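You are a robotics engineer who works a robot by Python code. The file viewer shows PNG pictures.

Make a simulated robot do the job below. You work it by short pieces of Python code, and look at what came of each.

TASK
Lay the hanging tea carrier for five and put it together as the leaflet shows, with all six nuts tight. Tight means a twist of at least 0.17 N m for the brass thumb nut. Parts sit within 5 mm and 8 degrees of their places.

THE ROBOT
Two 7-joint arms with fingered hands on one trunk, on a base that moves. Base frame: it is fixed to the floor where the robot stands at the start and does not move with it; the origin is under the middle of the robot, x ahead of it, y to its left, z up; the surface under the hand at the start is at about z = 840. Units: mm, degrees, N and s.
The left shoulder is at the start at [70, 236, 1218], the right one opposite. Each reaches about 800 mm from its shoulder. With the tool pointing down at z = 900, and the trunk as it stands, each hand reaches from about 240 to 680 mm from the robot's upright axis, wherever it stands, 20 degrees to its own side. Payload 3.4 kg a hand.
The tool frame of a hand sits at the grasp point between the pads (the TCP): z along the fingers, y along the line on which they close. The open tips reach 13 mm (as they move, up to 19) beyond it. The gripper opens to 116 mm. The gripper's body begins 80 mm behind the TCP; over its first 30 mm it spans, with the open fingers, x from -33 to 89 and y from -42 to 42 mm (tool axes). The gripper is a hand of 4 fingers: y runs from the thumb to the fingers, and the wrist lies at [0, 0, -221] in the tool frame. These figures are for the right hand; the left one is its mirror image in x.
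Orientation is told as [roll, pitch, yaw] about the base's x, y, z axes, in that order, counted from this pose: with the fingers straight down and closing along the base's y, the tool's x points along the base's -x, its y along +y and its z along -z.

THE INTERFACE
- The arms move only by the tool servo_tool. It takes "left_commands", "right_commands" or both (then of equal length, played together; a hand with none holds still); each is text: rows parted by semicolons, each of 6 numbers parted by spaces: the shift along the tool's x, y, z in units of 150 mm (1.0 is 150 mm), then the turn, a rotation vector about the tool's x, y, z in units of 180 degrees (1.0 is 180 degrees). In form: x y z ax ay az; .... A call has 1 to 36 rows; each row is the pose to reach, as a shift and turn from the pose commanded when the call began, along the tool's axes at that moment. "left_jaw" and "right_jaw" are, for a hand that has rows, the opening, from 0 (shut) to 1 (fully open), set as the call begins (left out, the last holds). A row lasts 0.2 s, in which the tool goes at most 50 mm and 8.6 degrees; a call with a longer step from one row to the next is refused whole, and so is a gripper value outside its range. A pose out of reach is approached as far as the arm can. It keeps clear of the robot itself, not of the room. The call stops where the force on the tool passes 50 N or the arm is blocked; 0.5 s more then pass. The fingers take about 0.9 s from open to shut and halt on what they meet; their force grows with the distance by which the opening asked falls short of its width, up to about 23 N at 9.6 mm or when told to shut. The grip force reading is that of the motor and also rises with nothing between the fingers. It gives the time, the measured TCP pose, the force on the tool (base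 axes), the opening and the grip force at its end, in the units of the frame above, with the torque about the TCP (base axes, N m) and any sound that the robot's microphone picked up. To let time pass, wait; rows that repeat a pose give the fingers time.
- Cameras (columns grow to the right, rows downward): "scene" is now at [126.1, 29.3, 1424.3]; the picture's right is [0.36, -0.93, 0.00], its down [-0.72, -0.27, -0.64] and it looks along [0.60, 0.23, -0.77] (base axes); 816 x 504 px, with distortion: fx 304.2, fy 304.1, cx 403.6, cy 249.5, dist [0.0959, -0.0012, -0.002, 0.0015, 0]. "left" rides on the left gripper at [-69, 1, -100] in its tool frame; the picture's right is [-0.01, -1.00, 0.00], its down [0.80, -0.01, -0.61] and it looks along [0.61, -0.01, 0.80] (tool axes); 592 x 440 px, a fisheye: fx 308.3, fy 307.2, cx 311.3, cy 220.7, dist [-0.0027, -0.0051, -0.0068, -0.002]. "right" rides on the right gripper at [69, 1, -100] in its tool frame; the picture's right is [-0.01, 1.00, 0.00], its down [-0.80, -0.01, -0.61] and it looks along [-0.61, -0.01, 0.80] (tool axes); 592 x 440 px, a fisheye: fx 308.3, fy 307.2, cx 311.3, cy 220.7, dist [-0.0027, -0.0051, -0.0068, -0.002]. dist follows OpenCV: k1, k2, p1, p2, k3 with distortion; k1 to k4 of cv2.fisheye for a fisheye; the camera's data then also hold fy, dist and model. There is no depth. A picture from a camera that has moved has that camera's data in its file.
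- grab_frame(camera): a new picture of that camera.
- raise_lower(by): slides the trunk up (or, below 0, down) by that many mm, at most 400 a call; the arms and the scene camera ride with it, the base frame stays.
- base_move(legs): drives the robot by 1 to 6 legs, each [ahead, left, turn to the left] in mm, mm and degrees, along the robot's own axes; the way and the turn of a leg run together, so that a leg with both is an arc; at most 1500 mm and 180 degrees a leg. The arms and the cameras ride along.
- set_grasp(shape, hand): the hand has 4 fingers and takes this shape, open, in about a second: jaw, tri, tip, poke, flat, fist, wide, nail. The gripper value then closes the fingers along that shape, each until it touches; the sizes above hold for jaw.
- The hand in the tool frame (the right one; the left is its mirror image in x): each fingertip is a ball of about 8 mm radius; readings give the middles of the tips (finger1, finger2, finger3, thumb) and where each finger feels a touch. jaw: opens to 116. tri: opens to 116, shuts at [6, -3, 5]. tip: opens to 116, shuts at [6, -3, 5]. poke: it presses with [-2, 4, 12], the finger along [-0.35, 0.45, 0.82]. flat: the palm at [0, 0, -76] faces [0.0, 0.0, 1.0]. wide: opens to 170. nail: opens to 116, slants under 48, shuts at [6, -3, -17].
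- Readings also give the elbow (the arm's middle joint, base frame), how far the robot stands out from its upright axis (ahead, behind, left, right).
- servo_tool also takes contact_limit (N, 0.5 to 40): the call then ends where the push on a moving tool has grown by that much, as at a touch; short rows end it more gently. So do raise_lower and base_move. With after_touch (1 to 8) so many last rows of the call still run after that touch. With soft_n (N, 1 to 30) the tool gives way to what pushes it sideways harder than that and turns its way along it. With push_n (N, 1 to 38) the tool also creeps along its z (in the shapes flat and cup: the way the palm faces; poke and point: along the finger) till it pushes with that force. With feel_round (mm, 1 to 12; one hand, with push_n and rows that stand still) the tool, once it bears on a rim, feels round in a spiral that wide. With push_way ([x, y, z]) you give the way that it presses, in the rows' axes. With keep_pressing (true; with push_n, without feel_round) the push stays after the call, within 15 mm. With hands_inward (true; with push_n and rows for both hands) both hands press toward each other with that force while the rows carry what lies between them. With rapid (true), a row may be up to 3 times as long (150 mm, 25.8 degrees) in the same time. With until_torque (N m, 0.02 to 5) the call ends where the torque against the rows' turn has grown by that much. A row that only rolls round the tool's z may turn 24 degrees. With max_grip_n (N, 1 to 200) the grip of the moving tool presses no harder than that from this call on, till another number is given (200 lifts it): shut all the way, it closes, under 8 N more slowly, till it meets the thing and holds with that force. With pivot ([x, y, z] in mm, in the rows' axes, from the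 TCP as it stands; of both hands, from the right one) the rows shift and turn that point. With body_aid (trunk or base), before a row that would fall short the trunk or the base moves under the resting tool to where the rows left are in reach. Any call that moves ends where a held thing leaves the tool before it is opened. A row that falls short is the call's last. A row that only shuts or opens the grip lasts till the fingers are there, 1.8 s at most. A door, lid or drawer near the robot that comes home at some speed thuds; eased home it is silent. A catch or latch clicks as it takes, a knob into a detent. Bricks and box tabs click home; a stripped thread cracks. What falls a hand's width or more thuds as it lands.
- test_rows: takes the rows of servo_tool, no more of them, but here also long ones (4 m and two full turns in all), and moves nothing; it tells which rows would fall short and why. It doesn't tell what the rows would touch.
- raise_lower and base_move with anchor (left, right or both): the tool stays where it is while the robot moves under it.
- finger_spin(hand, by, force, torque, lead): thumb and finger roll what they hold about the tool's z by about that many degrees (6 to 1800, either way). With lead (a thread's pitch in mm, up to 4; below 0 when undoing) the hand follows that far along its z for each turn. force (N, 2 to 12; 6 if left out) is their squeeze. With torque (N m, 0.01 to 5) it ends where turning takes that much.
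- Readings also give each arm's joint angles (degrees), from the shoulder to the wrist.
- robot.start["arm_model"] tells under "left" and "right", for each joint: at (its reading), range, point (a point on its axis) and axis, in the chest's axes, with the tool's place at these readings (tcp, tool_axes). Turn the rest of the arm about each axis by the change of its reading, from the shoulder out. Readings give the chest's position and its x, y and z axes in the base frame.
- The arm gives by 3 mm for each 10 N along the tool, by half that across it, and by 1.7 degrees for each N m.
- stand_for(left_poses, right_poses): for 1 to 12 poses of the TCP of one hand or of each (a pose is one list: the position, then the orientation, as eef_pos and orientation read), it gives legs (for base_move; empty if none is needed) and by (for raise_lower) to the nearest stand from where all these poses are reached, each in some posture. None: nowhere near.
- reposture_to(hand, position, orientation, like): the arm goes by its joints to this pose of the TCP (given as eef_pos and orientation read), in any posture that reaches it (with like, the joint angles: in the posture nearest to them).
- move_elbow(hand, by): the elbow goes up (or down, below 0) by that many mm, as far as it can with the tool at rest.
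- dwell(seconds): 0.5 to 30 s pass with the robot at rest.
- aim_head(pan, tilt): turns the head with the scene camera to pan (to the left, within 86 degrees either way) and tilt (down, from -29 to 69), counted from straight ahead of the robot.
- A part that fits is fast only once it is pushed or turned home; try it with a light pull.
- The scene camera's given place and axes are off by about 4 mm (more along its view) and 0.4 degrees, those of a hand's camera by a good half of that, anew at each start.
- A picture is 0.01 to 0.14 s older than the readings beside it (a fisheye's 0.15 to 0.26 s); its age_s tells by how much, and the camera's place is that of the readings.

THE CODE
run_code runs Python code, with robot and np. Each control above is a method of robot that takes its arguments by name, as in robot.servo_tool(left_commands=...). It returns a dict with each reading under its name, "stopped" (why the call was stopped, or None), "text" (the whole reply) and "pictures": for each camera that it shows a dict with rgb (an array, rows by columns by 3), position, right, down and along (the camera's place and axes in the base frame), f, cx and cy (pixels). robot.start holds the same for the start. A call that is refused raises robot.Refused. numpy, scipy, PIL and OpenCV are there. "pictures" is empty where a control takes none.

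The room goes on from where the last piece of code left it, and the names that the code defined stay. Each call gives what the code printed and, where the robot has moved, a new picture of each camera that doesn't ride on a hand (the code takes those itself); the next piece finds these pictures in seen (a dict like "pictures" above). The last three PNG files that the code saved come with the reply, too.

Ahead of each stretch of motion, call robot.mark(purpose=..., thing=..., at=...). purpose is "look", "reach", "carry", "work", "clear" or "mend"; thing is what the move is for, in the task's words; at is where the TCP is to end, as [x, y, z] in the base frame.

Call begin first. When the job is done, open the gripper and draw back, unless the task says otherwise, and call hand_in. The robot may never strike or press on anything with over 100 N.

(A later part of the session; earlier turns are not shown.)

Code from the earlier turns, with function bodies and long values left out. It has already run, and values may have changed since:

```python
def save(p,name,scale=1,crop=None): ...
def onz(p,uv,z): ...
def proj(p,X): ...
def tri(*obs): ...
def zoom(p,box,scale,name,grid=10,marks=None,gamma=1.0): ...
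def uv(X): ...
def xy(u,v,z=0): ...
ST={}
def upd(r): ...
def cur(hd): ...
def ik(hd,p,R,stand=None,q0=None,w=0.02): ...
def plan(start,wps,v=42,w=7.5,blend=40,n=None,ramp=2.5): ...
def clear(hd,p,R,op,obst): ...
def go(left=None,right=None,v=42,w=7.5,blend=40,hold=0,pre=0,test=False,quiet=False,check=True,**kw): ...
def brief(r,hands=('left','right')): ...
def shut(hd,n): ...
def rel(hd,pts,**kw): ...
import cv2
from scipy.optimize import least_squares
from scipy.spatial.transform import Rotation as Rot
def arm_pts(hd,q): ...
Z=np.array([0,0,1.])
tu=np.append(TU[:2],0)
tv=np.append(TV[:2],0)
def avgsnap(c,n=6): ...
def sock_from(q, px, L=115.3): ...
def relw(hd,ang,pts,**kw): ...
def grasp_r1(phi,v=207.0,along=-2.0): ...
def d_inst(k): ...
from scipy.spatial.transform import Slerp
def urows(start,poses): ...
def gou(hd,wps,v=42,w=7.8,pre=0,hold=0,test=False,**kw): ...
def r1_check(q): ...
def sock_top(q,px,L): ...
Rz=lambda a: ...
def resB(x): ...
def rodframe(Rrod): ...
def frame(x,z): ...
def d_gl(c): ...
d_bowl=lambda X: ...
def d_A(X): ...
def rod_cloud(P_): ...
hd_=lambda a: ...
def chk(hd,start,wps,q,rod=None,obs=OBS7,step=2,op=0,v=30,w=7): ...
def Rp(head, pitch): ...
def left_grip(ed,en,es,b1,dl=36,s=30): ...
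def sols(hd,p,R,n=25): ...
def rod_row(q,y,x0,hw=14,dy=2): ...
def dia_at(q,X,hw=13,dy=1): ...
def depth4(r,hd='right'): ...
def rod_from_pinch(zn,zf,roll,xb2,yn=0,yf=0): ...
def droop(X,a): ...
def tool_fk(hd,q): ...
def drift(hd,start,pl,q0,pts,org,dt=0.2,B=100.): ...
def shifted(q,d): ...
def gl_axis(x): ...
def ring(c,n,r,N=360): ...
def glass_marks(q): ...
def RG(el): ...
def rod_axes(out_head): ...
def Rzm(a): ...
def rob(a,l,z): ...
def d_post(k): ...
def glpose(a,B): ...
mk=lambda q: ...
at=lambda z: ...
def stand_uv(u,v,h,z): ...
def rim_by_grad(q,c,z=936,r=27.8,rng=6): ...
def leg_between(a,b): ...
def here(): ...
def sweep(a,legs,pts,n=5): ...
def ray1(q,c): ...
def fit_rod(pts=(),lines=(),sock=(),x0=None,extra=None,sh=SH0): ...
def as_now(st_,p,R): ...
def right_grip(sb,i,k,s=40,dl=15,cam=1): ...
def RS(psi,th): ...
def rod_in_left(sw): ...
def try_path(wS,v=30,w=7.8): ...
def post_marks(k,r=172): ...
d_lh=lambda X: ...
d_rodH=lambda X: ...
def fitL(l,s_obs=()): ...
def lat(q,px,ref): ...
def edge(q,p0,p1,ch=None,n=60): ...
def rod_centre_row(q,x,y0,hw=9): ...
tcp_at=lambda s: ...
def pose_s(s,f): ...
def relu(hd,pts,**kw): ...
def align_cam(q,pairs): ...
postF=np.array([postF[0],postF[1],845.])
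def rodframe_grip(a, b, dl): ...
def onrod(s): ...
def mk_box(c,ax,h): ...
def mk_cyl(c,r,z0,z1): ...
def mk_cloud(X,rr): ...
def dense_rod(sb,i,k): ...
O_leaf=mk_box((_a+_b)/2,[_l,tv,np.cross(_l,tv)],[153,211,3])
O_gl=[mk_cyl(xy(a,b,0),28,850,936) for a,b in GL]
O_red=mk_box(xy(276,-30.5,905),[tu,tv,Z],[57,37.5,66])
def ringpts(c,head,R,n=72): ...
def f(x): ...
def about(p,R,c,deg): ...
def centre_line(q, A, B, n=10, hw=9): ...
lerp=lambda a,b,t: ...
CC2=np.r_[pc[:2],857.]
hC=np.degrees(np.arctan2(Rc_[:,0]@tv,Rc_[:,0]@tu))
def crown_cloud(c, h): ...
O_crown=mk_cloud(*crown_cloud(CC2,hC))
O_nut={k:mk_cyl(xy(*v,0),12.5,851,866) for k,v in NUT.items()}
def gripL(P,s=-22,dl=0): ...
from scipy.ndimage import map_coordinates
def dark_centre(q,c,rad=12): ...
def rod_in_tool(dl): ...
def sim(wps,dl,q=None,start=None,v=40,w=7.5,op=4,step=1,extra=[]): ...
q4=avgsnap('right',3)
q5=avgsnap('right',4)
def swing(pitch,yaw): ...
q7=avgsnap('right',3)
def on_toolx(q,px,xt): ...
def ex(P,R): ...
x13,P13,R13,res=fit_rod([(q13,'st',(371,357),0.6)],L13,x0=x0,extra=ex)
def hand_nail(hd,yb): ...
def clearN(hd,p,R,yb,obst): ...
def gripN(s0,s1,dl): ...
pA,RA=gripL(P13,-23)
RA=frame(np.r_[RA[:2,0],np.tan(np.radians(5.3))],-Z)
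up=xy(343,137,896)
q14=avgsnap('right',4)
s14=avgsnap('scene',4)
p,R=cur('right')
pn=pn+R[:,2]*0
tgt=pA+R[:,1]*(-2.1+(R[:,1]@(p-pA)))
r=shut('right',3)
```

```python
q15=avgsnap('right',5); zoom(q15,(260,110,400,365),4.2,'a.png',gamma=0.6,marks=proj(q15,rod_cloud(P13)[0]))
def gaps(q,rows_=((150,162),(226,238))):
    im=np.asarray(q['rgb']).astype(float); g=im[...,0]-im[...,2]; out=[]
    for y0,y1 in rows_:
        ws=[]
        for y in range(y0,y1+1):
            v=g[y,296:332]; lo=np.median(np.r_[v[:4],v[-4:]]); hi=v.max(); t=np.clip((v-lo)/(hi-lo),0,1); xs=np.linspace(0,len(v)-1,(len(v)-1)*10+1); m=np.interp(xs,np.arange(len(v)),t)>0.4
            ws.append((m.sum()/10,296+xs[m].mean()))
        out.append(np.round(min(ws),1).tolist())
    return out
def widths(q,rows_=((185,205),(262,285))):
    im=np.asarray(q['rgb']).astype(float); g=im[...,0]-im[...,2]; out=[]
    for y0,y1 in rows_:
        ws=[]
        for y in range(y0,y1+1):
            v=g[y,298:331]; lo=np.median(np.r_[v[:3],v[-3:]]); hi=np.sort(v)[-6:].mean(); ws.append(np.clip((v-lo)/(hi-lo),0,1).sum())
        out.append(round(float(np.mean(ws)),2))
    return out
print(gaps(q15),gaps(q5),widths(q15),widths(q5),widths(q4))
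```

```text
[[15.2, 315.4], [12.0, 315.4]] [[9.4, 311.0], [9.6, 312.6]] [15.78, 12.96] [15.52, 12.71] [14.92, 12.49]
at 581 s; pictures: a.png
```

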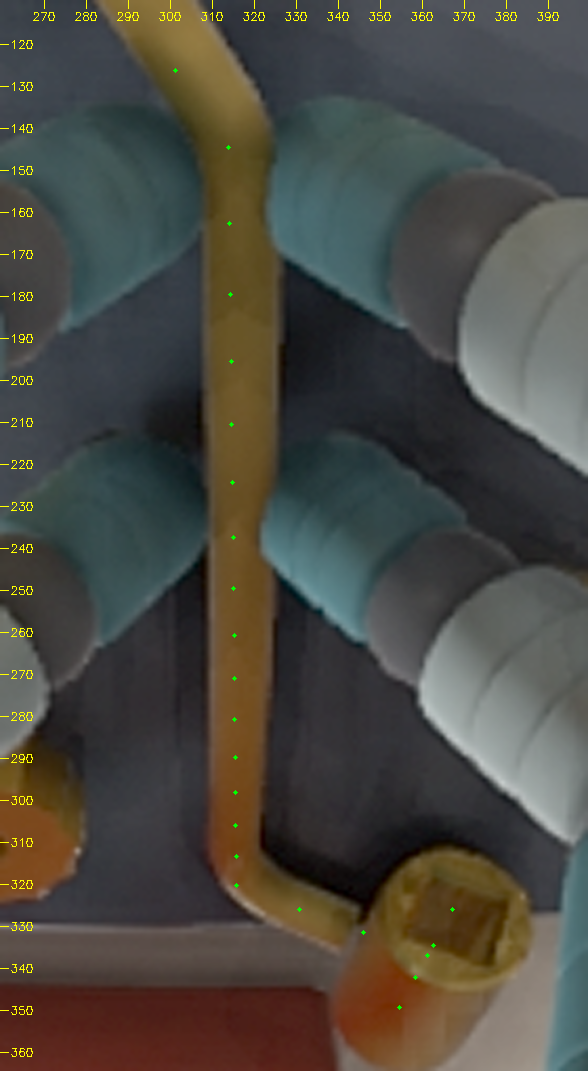

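```python
g=robot.grab_frame(camera='right'); print([k for k in g.keys()]); print(g['text'][:300])
```

```text
['stopped', 'text', 'taken', 'pictures']
taken
at 581 s; pictures: none, as the robot has not moved
```

```python
p,R=cur('right'); pA1,RA1=p.copy(),R.copy()
sg=1 if (R@Rot.from_euler('y',1,degrees=True).as_matrix())[2,0]<R[2,0] else -1
r=rel('right',[(0,0,0),(0,0,-0.75,0,sg*1.65,0)],right_jaw=9/116)
r=shut('right',3); print(r.get('right_touch'),depth4(r))
p,R=cur('right'); print('moved: near, far',[round(float(RA1[:,2]@((p+R@np.array([x,0,4.6]))-(pA1+RA1@np.array([x,0,4.6])))),2) for x in(19,-19)])
```

```text
right pos [622.2, 226.4, 867.6] rpy [-0.2, 4.0, -82.0] F [-0.5, 0.4, -0.7] T [0.01, -0.04, 0.0] w 7.3 gf 0.1 q [67, 59, -58, 78, 79, -97, 26]
  t 582.1 chest z 1097.4 []
right pos [622.1, 226.3, 867.6] rpy [-0.1, 3.9, -82.1] F [0.9, -0.6, 0.9] T [-0.03, 0.02, 0.01] w 2.7 gf 2.7 q [67, 59, -58, 78, 79, -97, 26]
  t 583.0 chest z 1097.4 ['right_touch: [[19.2, 4.2, 5.6], [-18.1, 2.9, 6.4], [-18.4, -2.2, 6.5], [19.0, -3.2, 4.6]]']
  tips [[19.2, 10.1, 4.5], [-18.7, 9.9, 3.5], [-19.3, -10.1, 4.4], [19.3, -8.6, 5.0]]
[[19.2, 4.2, 5.6], [-18.1, 2.9, 6.4], [-18.4, -2.2, 6.5], [19.0, -3.2, 4.6]] [-0.81, -2.69]
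moved: near, far [-0.64, -1.7]
at 583 s; pictures: scene
```

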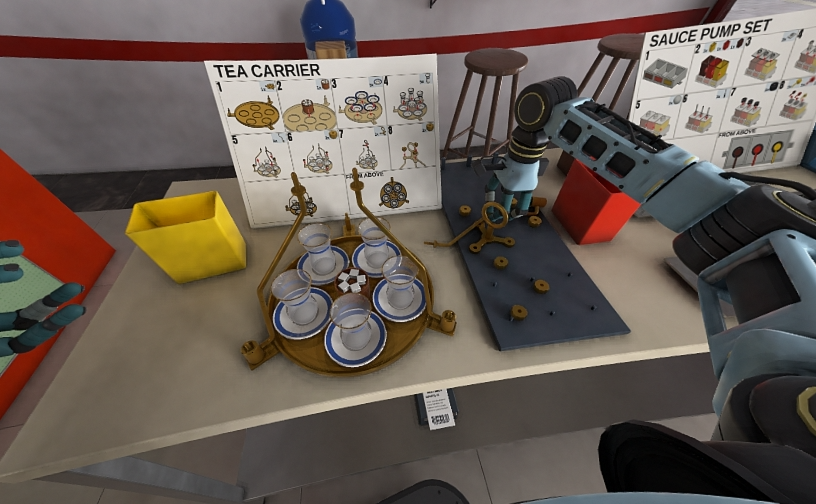

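```python
q16=avgsnap('right',5); print(gaps(q16),widths(q16)); zoom(q16,(260,110,400,365),4.2,'a.png',gamma=0.6,marks=proj(q16,rod_cloud(P13)[0]))
```

```text
[[13.6, 315.8], [9.6, 314.0]] [15.7, 12.57]
at 583 s; pictures: a.png
```

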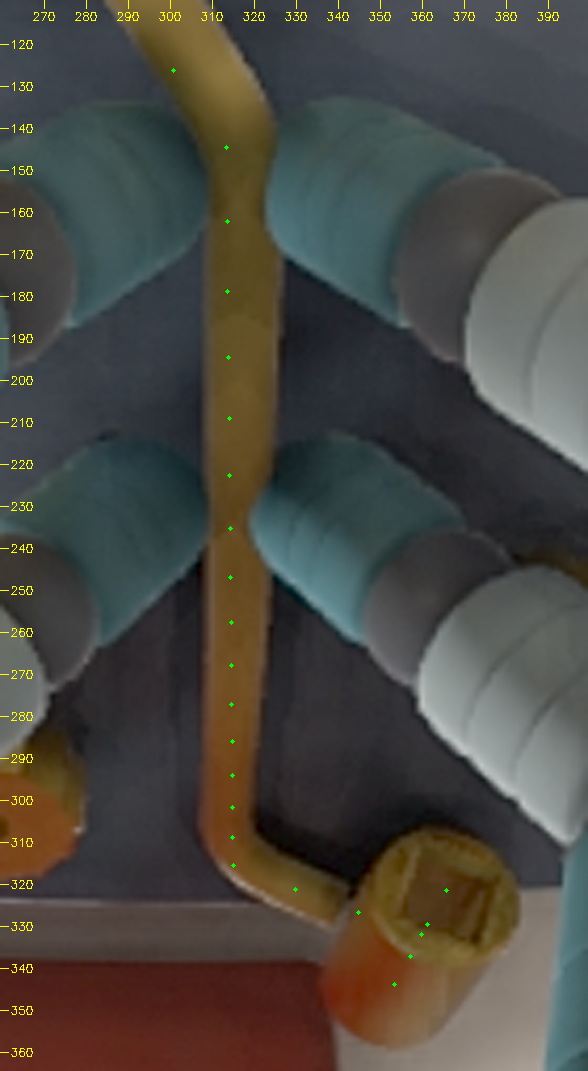

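```python
lower=(onrod(-42),onrod(-4))
print('lean now',np.degrees(np.arcsin(abs(RA1[:,1]@R13[:,1]))))
O_crown=mk_cloud(*crown_cloud(CC2,hC))
pF,RF=rodframe_grip(*lower,20); pF=postF+pF
RM=Rot.from_euler('z',-8,degrees=True).as_matrix()@RF
sl=Slerp([0,1],Rot.from_matrix([RA1,RM]))
mid=xy(308,275,1022)
wpsC=[(pA1+np.array([0,0,42.])+5*tu,sl(0.06).as_matrix(),28),(xy(318,180,985),sl(0.5).as_matrix(),50),(mid,RM)]
q=sim(wpsC,18,start=(pA1,RA1),w=8.2)
pl=plan((pA1,RA1),wpsC,v=40,w=8.2); D,Qs=drift('right',(pA1,RA1),pl,ST['right_joint angles'],[(19,0,4.6),(-19,0,4.6)],np.array([0,-6,6.])); print(np.round(D[-1],2))
q=sim([(pF+66*Z-25*tv,RF,25),(pF+54*Z,RF)],20,q=q,start=(mid,RM))
t=robot.test_rows(right_commands=urows(cur('right'),pl+plan((mid,RM),[(pF+66*Z-25*tv,RF,25),(pF+54*Z,RF)],v=40)+[(pF+15*Z,RF)])); print(t['text'][:300])
```

```text
lean now 21.49743276795606
[316. 135. 874.] rod [6, 70, 170, 148, 91, 3, 14] hand [14, 190, 232, 95, 66] fa [174, 73, 114] [ 68.  58. -57.  75.  81. -98.  25.] 0.0
[319. 136. 896.] rod [13, 70, 170, 148, 97, 20, 16] hand [21, 202, 240, 100, 65] fa [187, 82, 132] [  70.   58.  -56.   74.   83. -100.   23.] 0.0
[320. 142. 919.] rod [10, 66, 166, 144, 108, 33, 25] hand [25, 219, 246, 103, 67] fa [203, 89, 150] [  71.   57.  -53.   71.   87. -101.   21.] 0.0
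[320. 149. 933.] rod [19, 74, 168, 136, 114, 34, 37] hand [26, 217, 249, 104, 67] fa [216, 88, 160] [  71.   57.  -50.   68.   93. -102.   18.] 0.0
[319. 159. 949.] rod [35, 98, 180, 129, 118, 38, 52] hand [29, 209, 247, 107, 71] fa [228, 87, 167] [  70.   57.  -48.   65.   98. -102.   15.] 0.0
[318. 169. 964.] rod [47, 121, 198, 128, 123, 41, 70] hand [38, 202, 245, 110, 75] fa [235, 84, 170] [  70.   56.  -45.   62.  104. -103.   13.] 0.0
[317. 182. 977.] rod [47, 144, 216, 130, 124, 44, 92] hand [35, 194, 239, 112, 80] fa [238, 79, 168] [  69.   55.  -42.   59.  109. -103.   11.] 0.0
[316. 196. 987.] rod [44, 160, 232, 130, 105, 45, 116] hand [37, 186, 232, 108, 85] fa [236, 70, 162] [  67.   53.  -40.   57.  114. -103.   10.] 0.0
[315. 210. 996.] rod [39, 170, 246, 135, 84, 47, 142] hand [42, 178, 224, 104, 91] fa [230, 59, 153] [  65.   52.  -37.   56.  119. -103.    8.] 0.0
[ 313.  227. 1003.] rod [37, 172, 252, 138, 63, 48, 170] hand [45, 169, 215, 96, 74] fa [219, 46, 139] [  62.   50.  -35.   55.  124. -102.    7.] 0.0
[ 311.  244. 1010.] rod [47, 161, 250, 141, 46, 50, 201] hand [47, 154, 206, 91, 57] fa [205, 33, 122] [  60.   48.  -32.   54.  129. -101.    5.] 0.0
[ 309.  261. 1017.] rod [68, 142, 234, 145, 43, 66, 231] hand [53, 139, 196, 88, 42] fa [186, 23, 103] [  57.   45.  -30.   53.  133. -100.    4.] 0.0
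[ 308.  272. 1021.] rod [83, 128, 221, 146, 46, 69, 250] hand [55, 131, 191, 89, 36] fa [174, 21, 89] [ 56.  43. -29.  53. 136. -99.   3.] 0.0
[ 308.  275. 1022.] rod [88, 124, 216, 147, 47, 70, 256] hand [55, 128, 189, 89, 35] fa [170, 21, 85] [ 55.  43. -28.  53. 137. -99.   2.] 0.0
[[0.1 0.1 1.6]
 [0.1 0.1 1.6]]
[ 308.  282. 1022.] rod [94, 118, 209, 139, 47, 70, 262] hand [57, 123, 185, 89, 40] fa [163, 24, 81] [ 55.  42. -29.  53. 136. -99.   3.] 0.0
[ 307.  302. 1021.] rod [112, 101, 190, 123, 47, 70, 283] hand [59, 107, 174, 89, 55] fa [145, 35, 67] [ 55.  40. -29.  54. 136. -97.   3.] 0.0
[ 305.  335. 1021.] rod [143, 74, 158, 97, 48, 69, 317] hand [68, 84, 157, 83, 85] fa [115, 55, 47] [ 56.  37. -31.  55. 135. -95.   4.] 0.0
[ 303.  368. 1020.] rod [174, 53, 128, 75, 50, 68, 351] hand [86, 68, 142, 81, 117] fa [87, 78, 31] [ 57.  34. -32.  55. 134. -94.   4.] 0.0
[ 302.  401. 1019.] rod [205, 41, 98, 60, 51, 68, 385] hand [85, 59, 130, 66, 150] fa [63, 100, 22] [ 59.  29. -34.  54. 132. -92.   4.] 0.0
[ 300.  434. 1017.] rod [233, 44, 71, 56, 50, 65, 420] hand [92, 49, 120, 49, 183] fa [46, 124, 20] [ 61.  25. -36.  51. 131. -91.   3.] 0.0
[ 300.  453. 1010.] rod [247, 51, 58, 61, 47, 58, 438] hand [94, 41, 117, 43, 199] fa [40, 135, 20] [ 61.  23. -37.  49. 130. -90.   2.] 0.0
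[ 300.  459. 1007.] rod [252, 54, 54, 64, 45, 55, 444] hand [94, 38, 117, 41, 204] fa [38, 139, 20] [ 61.  22. -37.  49. 130. -90.   1.] 0.0
every row is in reach
right fingertips at the last pose, as now bent (base frame): [[564.0, 552.0, 987.0], [570.0, 552.0, 950.0], [552.0, 543.0, 947.0], [548.0, 543.0, 985.0]]
at 583 s; pictures: scene
```

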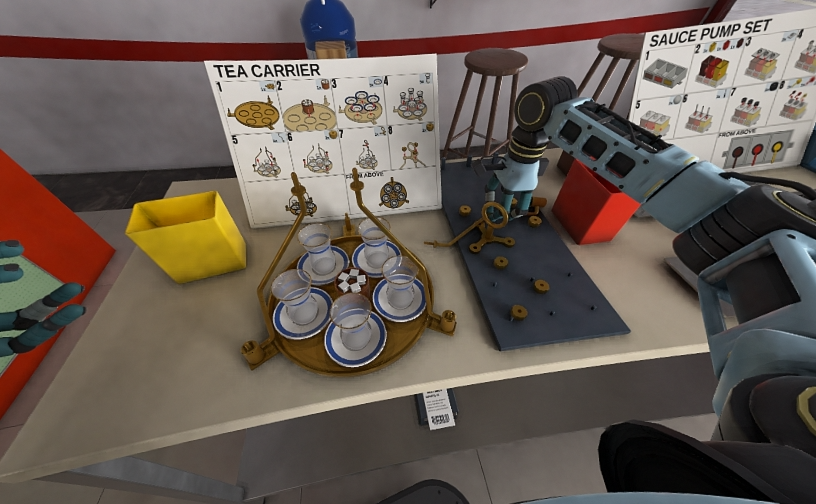

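```python
print(ST['right_elbow'],np.round(arm_pts('right',ST['right_joint angles']),0))
for dl in(16,20,24,28):
    p,R=rodframe_grip(*lower,dl); out=[]
    for dz in(54,30,20,12):
        q,e=ik('right',postF+p+dz*Z,R,None,[61,22,-37,49,130,-90,1]); A=arm_pts('right',q); FA=np.linspace(A[3],A[5],25)
        out.append((dz,int(O_crown(FA).min()),int(O_leaf(FA).min()),int(clear('right',postF+p+dz*Z,R,4,[O_gl[2]])[0]),int(q[5])))
    print(dl,out,'elbow',np.round(uv(A[3])),'wrist',np.round(uv(A[5])))
```

```text
[355.6, 66.8, 1048.2] [[ 115.  287. 1097.]
 [ 136.  224. 1097.]
 [ 196.  170. 1080.]
 [ 355.   65. 1047.]
 [ 451.   95. 1056.]
 [ 621.  208. 1089.]
 [ 621.  211. 1034.]]
16 [(54, 62, 100, 36, -83), (30, 49, 86, 13, -83), (20, 43, 81, 4, -84), (12, 40, 76, 0, -84)] elbow [ 71. 151. 966.] wrist [360. 246. 973.]
20 [(54, 70, 88, 38, -89), (30, 57, 75, 15, -90), (20, 52, 70, 7, -90), (12, 49, 65, 2, -90)] elbow [ 82. 169. 982.] wrist [375. 251. 975.]
24 [(54, 82, 77, 39, -96), (30, 71, 64, 18, -97), (20, 67, 59, 10, -97), (12, 64, 54, 6, -98)] elbow [  93.  193. 1004.] wrist [390. 257. 977.]
28 [(54, 105, 67, 41, -105), (30, 100, 55, 20, -107), (20, 94, 51, 13, -106), (12, 89, 48, 9, -106)] elbow [ 102.  230. 1041.] wrist [399. 262. 980.]
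at 583 s; pictures: none, as the robot has not moved
```

```python
r=rel('right',[(0,0,0),(0,0,1.25,0,-sg*1.2,0)],right_jaw=9/116)
p,R=cur('right'); print('vs trial 1: near, far',[round(float(RA1[:,2]@((p+R@np.array([x,0,4.6]))-(pA1+RA1@np.array([x,0,4.6])))),2) for x in(19,-19)])
r=shut('right',14); print(r.get('right_touch'),depth4(r))
p,R=cur('right'); print('vs trial 1: near, far',[round(float(RA1[:,2]@((p+R@np.array([x,0,4.6]))-(pA1+RA1@np.array([x,0,4.6])))),2) for x in(19,-19)])
```

```text
right pos [622.1, 225.5, 866.5] rpy [0.0, 4.9, -82.1] F [0.5, 0.5, 0.1] T [-0.01, -0.02, 0.03] w 8.7 gf 0.1 q [67, 59, -58, 78, 80, -97, 26]
  t 584.3 chest z 1097.4 []
vs trial 1: near, far [0.05, -0.35]
right pos [622.3, 225.5, 866.1] rpy [0.0, 4.9, -82.1] F [-0.8, 0.4, 0.2] T [0.0, -0.02, 0.03] w 2.1 gf 14.4 q [67, 59, -58, 78, 80, -97, 26]
  t 585.2 chest z 1097.4 ['right_touch: [[18.6, 3.9, 2.5], [-19.4, 4.2, 2.3], [-19.2, -2.4, 3.0], [18.6, -1.5, 1.9]]']
  tips [[18.8, 8.4, 4.9], [-19.3, 9.0, 4.3], [-19.3, -8.2, 4.0], [18.8, -7.3, 4.1]]
[[18.6, 3.9, 2.5], [-19.4, 4.2, 2.3], [-19.2, -2.4, 3.0], [18.6, -1.5, 1.9]] [3.88, 3.16]
vs trial 1: near, far [0.44, 0.04]
at 585 s; pictures: scene
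```

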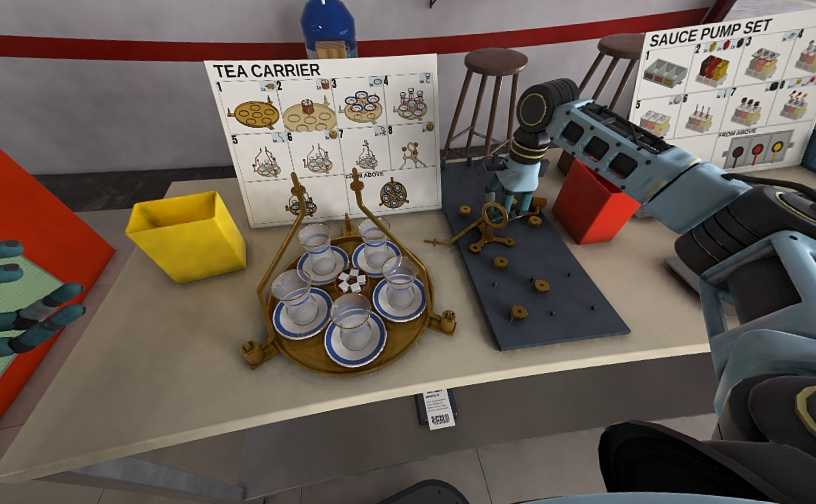

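```python
q17=avgsnap('right',5); print(gaps(q17),widths(q17)); zoom(q17,(260,110,400,365),4.2,'a.png',gamma=0.6,marks=proj(q17,rod_cloud(P13)[0]))
```

```text
[[15.0, 317.6], [11.3, 315.3]] [16.03, 12.84]
at 585 s; pictures: a.png
```

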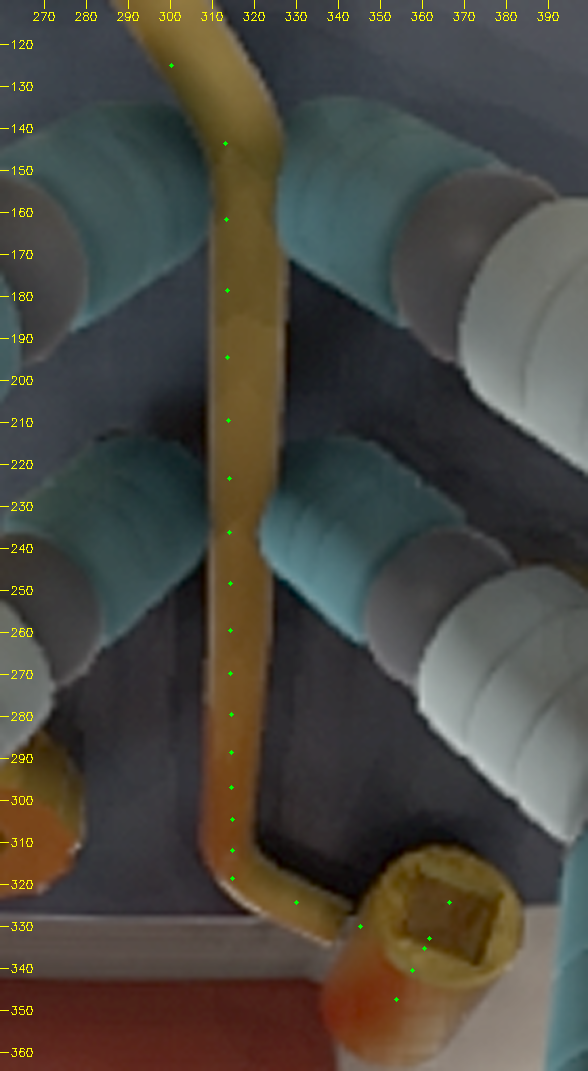

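```python
r=upd(robot.dwell(seconds=1.0)); brief(r,['right']); print(r['right_fingertips'],depth4(r),r.get('right_mean force'))
```

```text
right pos [622.3, 225.7, 866.1] rpy [0.0, 5.0, -82.1] F [-0.7, -0.3, -1.4] T [0.03, -0.02, -0.01] w 0.8 gf 14.1 q [66, 59, -58, 78, 80, -97, 26]
  t 586.2 chest z 1097.4 []
[[19.9, 5.2, 3.5], [-19.6, 2.3, 2.3], [-19.4, -2.2, 2.0], [19.1, -3.9, 3.3]] [None, None] [-0.17, 0.31, -0.93]
at 586 s; pictures: scene
```

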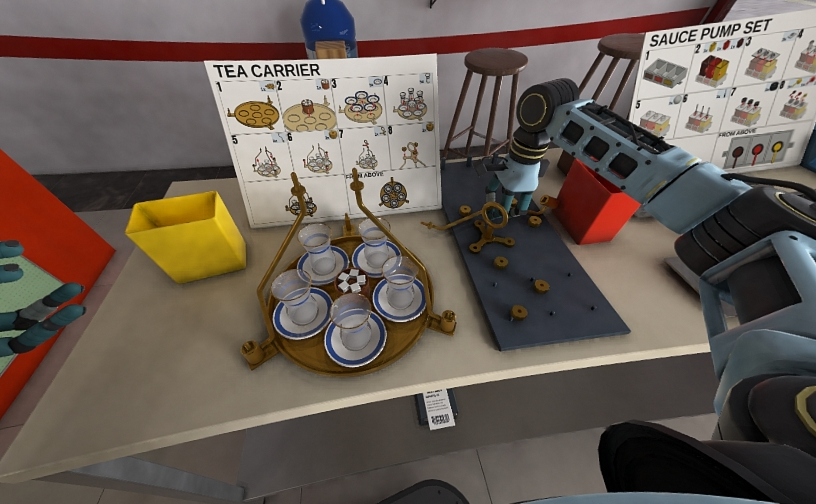

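```python
q18=avgsnap('right',5); print(gaps(q18),widths(q18))
def reg(qa,qb,box):
    x0,y0,x1,y1=box; f=lambda q:(np.asarray(q['rgb']).astype(np.float32)[...,0]-np.asarray(q['rgb']).astype(np.float32)[...,2])
    A,B=cv2.GaussianBlur(f(qa),(0,0),0.8),cv2.GaussianBlur(f(qb),(0,0),0.8); yy,xx=np.mgrid[y0:y1,x0:x1]
    def g(d):
        b=map_coordinates(B,[yy+d[1],xx+d[0]],order=3,prefilter=True); return (b*d[2]+d[3]-A[y0:y1,x0:x1]).ravel()
    return np.round(least_squares(g,[0.01,0.01,1,0],diff_step=None,jac='3-point',x_scale=[1,1,.1,5]).x[:2],2)
def reg(qa,qb,box):
    x0,y0,x1,y1=box; f=lambda q:cv2.GaussianBlur(np.asarray(q['rgb']).astype(np.float32)[...,0]-np.asarray(q['rgb']).astype(np.float32)[...,2],(0,0),0.8).astype(float)
    A,B=f(qa),f(qb); yy,xx=np.mgrid[y0:y1,x0:x1]; gy,gx=np.gradient(B); d=np.zeros(2)
    for _ in range(25):
        c=[yy+d[1],xx+d[0]]; b=map_coordinates(B,c,order=1).ravel(); J=np.c_[map_coordinates(gx,c,order=1).ravel(),map_coordinates(gy,c,order=1).ravel(),b,np.ones_like(b)]
        s=np.linalg.lstsq(J,A[y0:y1,x0:x1].ravel()-b,rcond=None)[0]; d+=np.clip(s[:2],-1,1)
    return np.round(d,2)
for nm,box in[('socket',(346,308,388,348)),('foot',(303,300,340,335)),('diag',(215,0,260,45)),('nutF',(345,0,430,60)),('crown',(130,60,210,130))]: print(nm,reg(q17,q18,box),reg(q15,q17,box))
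```

```text
[[20.4, 306.2], [18.5, 316.0]] [20.14, 14.55]
socket [ 1.2 10. ] [-2.5 -0.5]
foot [ 3.3 20.9] [-1.7 -1.2]
diag [ 1.6 16.9] [ 0.8 -7.7]
nutF [-0.5  0.4] [ 0.5 -1.3]
crown [-1.1  0.8] [-1.  -0.9]
at 587 s; pictures: none, as the robot has not moved
```

```python
q18=avgsnap('right',3); s18=avgsnap('scene',3); save(q18,'a.png',2); zoom(s18,(410,150,580,270),6.5,'b.png',gamma=0.7,grid=20)
```

```text
at 587 s; pictures: a.png, b.png
```

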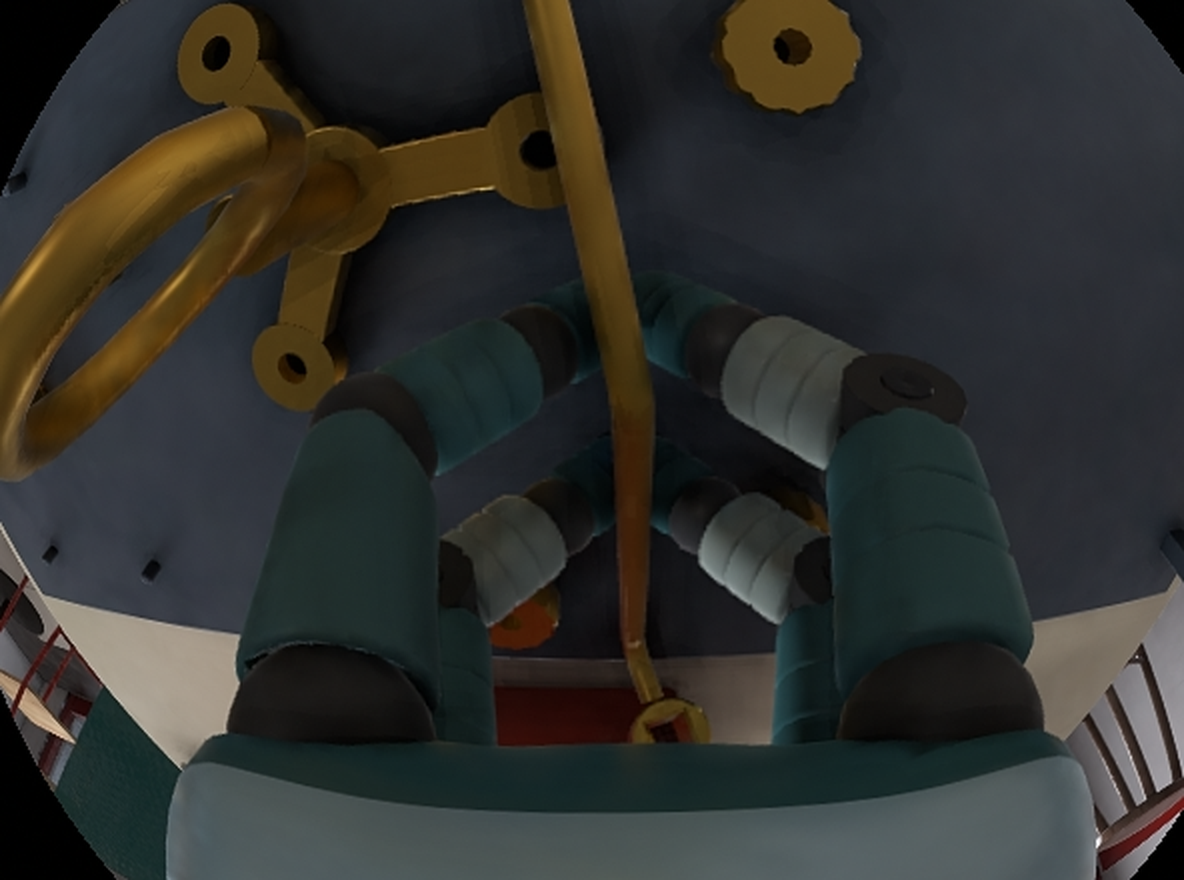

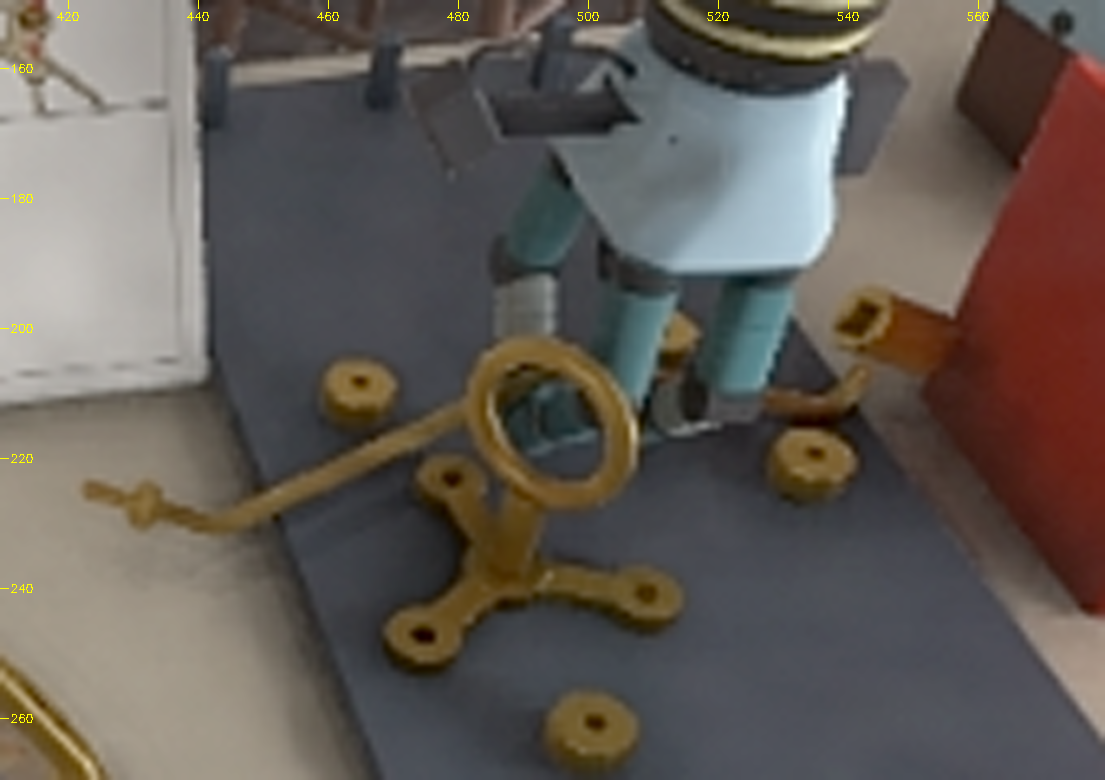

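```python
shared=[((108.5,26),(474.5,247.0),857),((396.3,23.3),(464.5,208.2),866),((146,183.5),(508.8,240.5),857)]
for a,b,z in shared:
    X,res=tri((q18,a),(s18,b)); print(np.round(uv(X),1),res)
s18a=align_cam(s18,[(onz(q18,a,z),b) for a,b,z in shared]); print(s18a['position']-s18['position'])
pts=[(q18,'b1',(316.5,206),0.7),(q18,'f1',(316,325),1.0),(q18,'st',(335,366),0.7),(s18a,'tip',(422.3,224.3),1),(s18a,'col',(431.6,226.8),1),(s18a,'b2',(443,230),1.5),(s18a,'st',(541.8,198),1)]
L=[(q18,('b1','b2'),(274,2),0.3),(q18,('b1','b2'),(293,90),0.3),(q18,('f1','b1'),(316.7,270),0.3),(s18a,('b1','b2'),(470,218),0.7)]
Rx=Rot.from_rotvec(np.radians(-50)*(P13['b2']-P13['f1'])/np.linalg.norm(P13['b2']-P13['f1'])).as_matrix()
x18,P18,R18,res=fit_rod(pts,L,x0=np.r_[P13['f1']+Rx@(P13['sb']-P13['f1']),Rot.from_matrix(Rx@R13).as_rotvec()]); print(np.round(res,1))
for k in P18: print(k,np.round(uv(P18[k]),1))
p,R=cur('right'); print({k:np.round(R.T@(P18[k]-p)).tolist() for k in('b1','f1','st','sb')},np.round(R18[:,0]@np.array([tu,tv,Z]).T,2))
print('bin foot corner',np.round(uv(onz(q14,(331,323.5),840)),1),np.round(uv(onz(q7,(340,313),840)),1),np.round(uv(onz(s18a,(552,210),840)),1),np.round(uv(onz(s18a,(578,244),840)),1))
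zoom(s18,(530,135,660,260),7,'a.png',gamma=0.7,grid=10,marks=proj(s18a,rod_cloud(P18)[0]))
```

```text
[235.3 215.4 858.6] [0. 0.]
[344.9 203.6 865.5] [0.1 0.1]
[241.1 142.5 858.7] [0.2 0.2]
[-3.5  0.6  1.7]
[ 0.1  1.  -0.6  0.2  0.2 -0.2  0.  -0.1  0.1 -0.  -0.4  0.  -0.1  0.1 -0.2 -0.3 -0.5 -0.2 -0.7 -1.4  0.1  0.3 -0.  -0.1 -1.1]
sb [325.9   9.7 868.3]
st [327.3  38.4 882.3]
f0 [326.7  25.8 876.2]
f1 [317.2  38.5 851.1]
b1 [317.4 145.9 887.4]
b2 [294.2 263.4 854.5]
col [295.5 289.6 867.3]
tip [296.5 309.2 876.8]
{'b1': [13.0, 2.0, -20.0], 'f1': [-97.0, 2.0, 7.0], 'st': [-94.0, 12.0, -25.0], 'sb': [-124.0, 11.0, -13.0]} [-0.3  0.4 -0.8]
bin foot corner [330.4   1.7 840. ] [332.9  -1.4 840. ] [330.8  -0.8 840. ] [222.8  -0.4 840. ]
at 587 s; pictures: a.png
```

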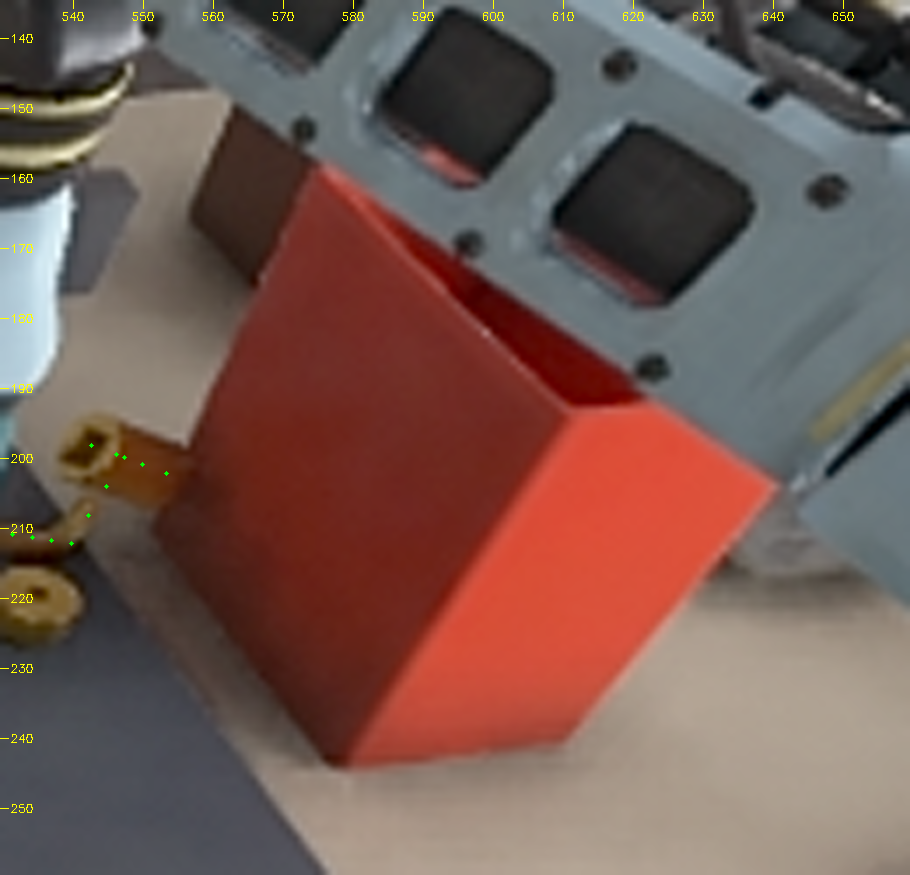

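```python
p0,R0=cur('right'); F0=P18['f1'].copy(); F1=xy(338,50,F0[2])
Q=Rot.from_euler('z',12,degrees=True).as_matrix()
p1=F1+Q@(p0-F0); R1=Q@R0; p1[2]=p0[2]; print(np.round(uv(p0),1),np.round(uv(p1),1))
lev=lambda R,a:frame(np.r_[R[:2,0],np.tan(np.radians(a))],-Z)
wps=[(p0+20*Z+2*tv,lev(R0,2),8),(p1+22*Z,lev(R1,2),8),(p1+1.5*Z,lev(R1,3))]
for a,b in plan((p0,R0),wps,v=9,w=3.5): print(np.round(uv(a)),np.round(clear('right',a,b,0,[O_crown,O_nut['E'],O_nut['F'],O_red])))
robot.mark(purpose='mend',thing='third rod (lay it where its socket can be gripped)',at=[float(v) for v in p1])
r=go(right=wps,v=9,w=3.5); print(r['right_fingertips'])
```

```text
[315.6 134.6 866.1] [316.4 143.7 866.1]
[316. 135. 868.] [11. 11. 31. 69.]
[316. 135. 873.] [14. 14. 32. 71.]
[316. 136. 882.] [18. 19. 33. 76.]
[316. 138. 886.] [17. 22. 32. 78.]
[316. 140. 887.] [17. 24. 32. 80.]
[316. 142. 887.] [17. 24. 30. 82.]
[316. 143. 883.] [17. 24. 28. 84.]
[316. 144. 875.] [10. 21. 24. 83.]
[316. 144. 869.] [ 6. 19. 22. 82.]
[316. 144. 868.] [ 5. 19. 21. 82.]
right pos [621.8, 235.2, 867.9] rpy [-0.1, 2.9, -70.1] F [-0.1, 0.1, -0.8] T [0.03, 0.02, 0.0] w 0.8 gf 13.6 q [68, 57, -58, 77, 78, -99, 15]
  t 589.2 chest z 1097.4 []
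[[19.9, 5.2, 3.5], [-19.6, 2.3, 2.3], [-19.4, -2.2, 2.0], [19.1, -3.9, 3.3]]
at 589 s; pictures: scene
```

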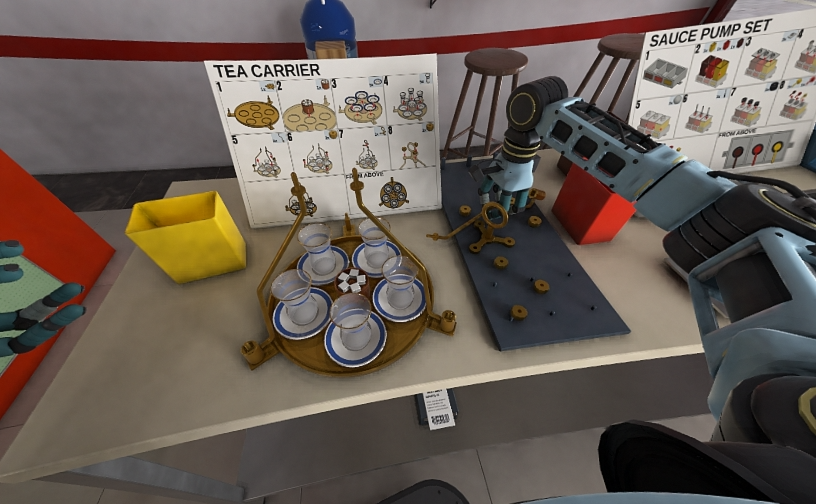

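```python
q19=avgsnap('right',3); s19=avgsnap('scene',3); save(q19,'a.png',2); zoom(s19,(410,150,580,270),6.5,'b.png',gamma=0.7,grid=20)
```

```text
at 590 s; pictures: a.png, b.png
```

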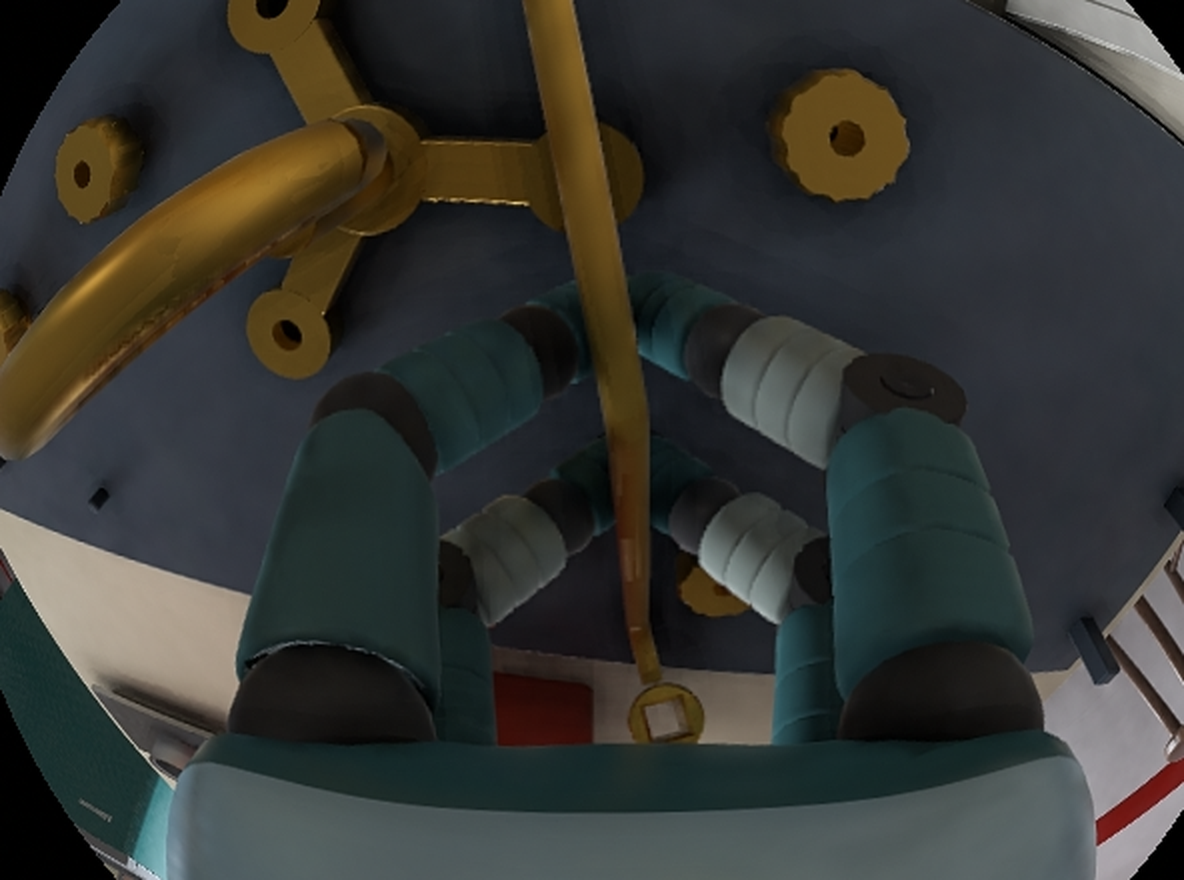

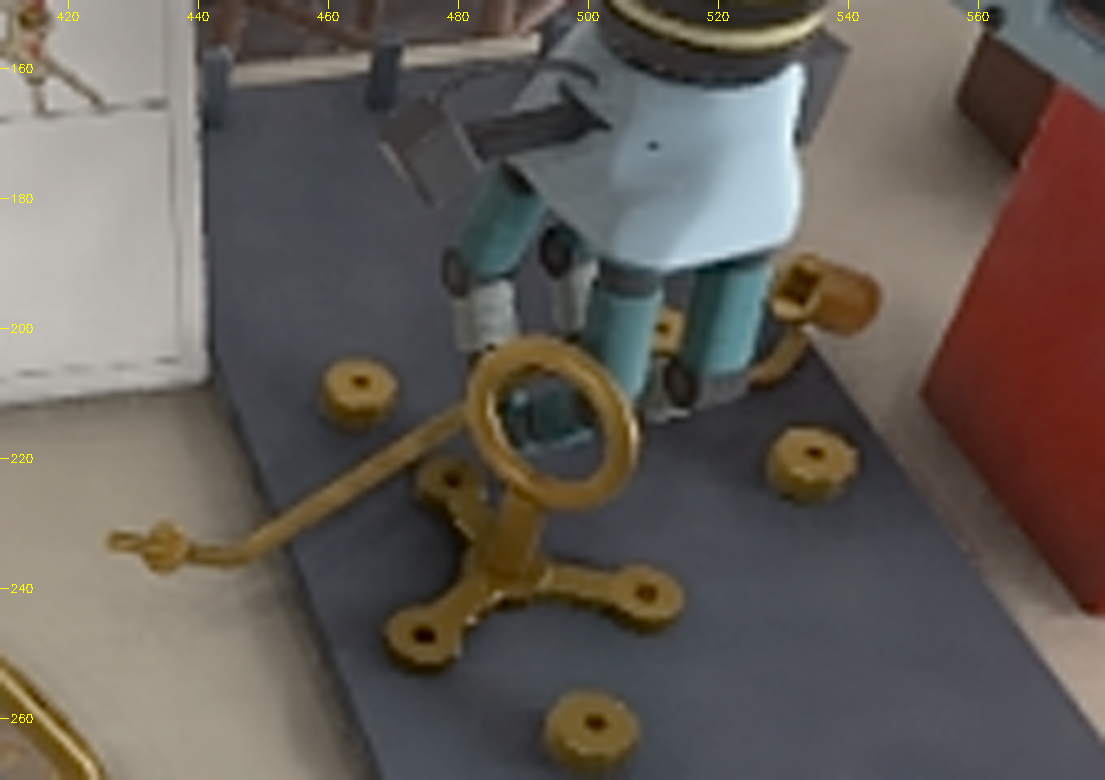

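```python
r=rel('right',[(0,2,0.5),(0,5,1),(0,7,1)],right_jaw=4/116)
r=rel('right',[(0,3,0),(0,6,0),(0,7,0)],right_jaw=16/116); print(r['right_fingertips'],r['text'][-200:] if 'sound' in r['text'] else '')
```

```text
right pos [627.7, 237.4, 866.0] rpy [-0.1, 2.9, -70.1] F [0.1, 0.6, -0.6] T [0.02, -0.01, 0.01] w 4.0 gf 0.1 q [68, 55, -59, 75, 77, -98, 14]
  t 591.1 chest z 1097.4 ['right_touch: [[16.7, 5.0, 1.2], -, -, [22.3, -4.0, 1.9]]']
right pos [633.8, 239.1, 866.8] rpy [-0.2, 2.9, -70.1] F [-0.1, -0.8, 0.6] T [0.0, 0.02, -0.04] w 15.4 gf 0.1 q [69, 54, -59, 73, 77, -99, 14]
  t 592.2 chest z 1097.4 []
[[19.4, 16.5, 4.0], [-18.2, 16.2, 5.4], [-18.7, -16.0, 4.7], [19.0, -15.8, 4.3]]
at 592 s; pictures: scene
```

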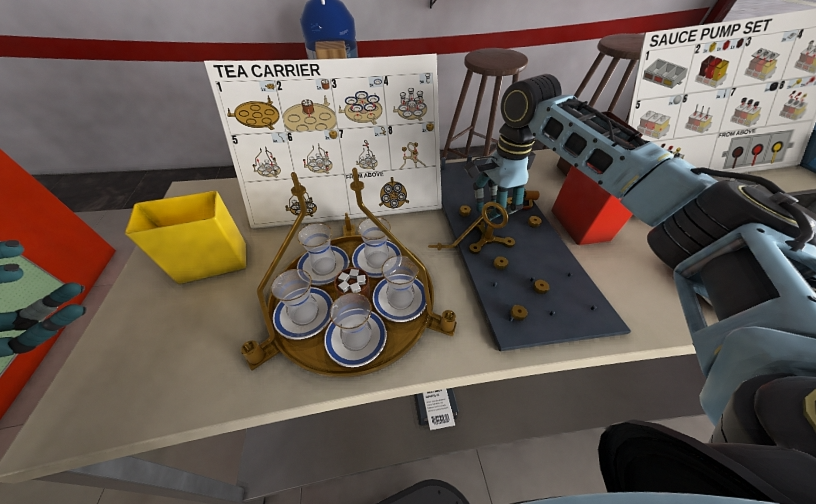

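```python
q20=avgsnap('right',3); s20=avgsnap('scene',3); save(q20,'a.png',2); zoom(s20,(410,150,580,270),6.5,'b.png',gamma=0.7,grid=20)
```

```text
at 592 s; pictures: a.png, b.png
```

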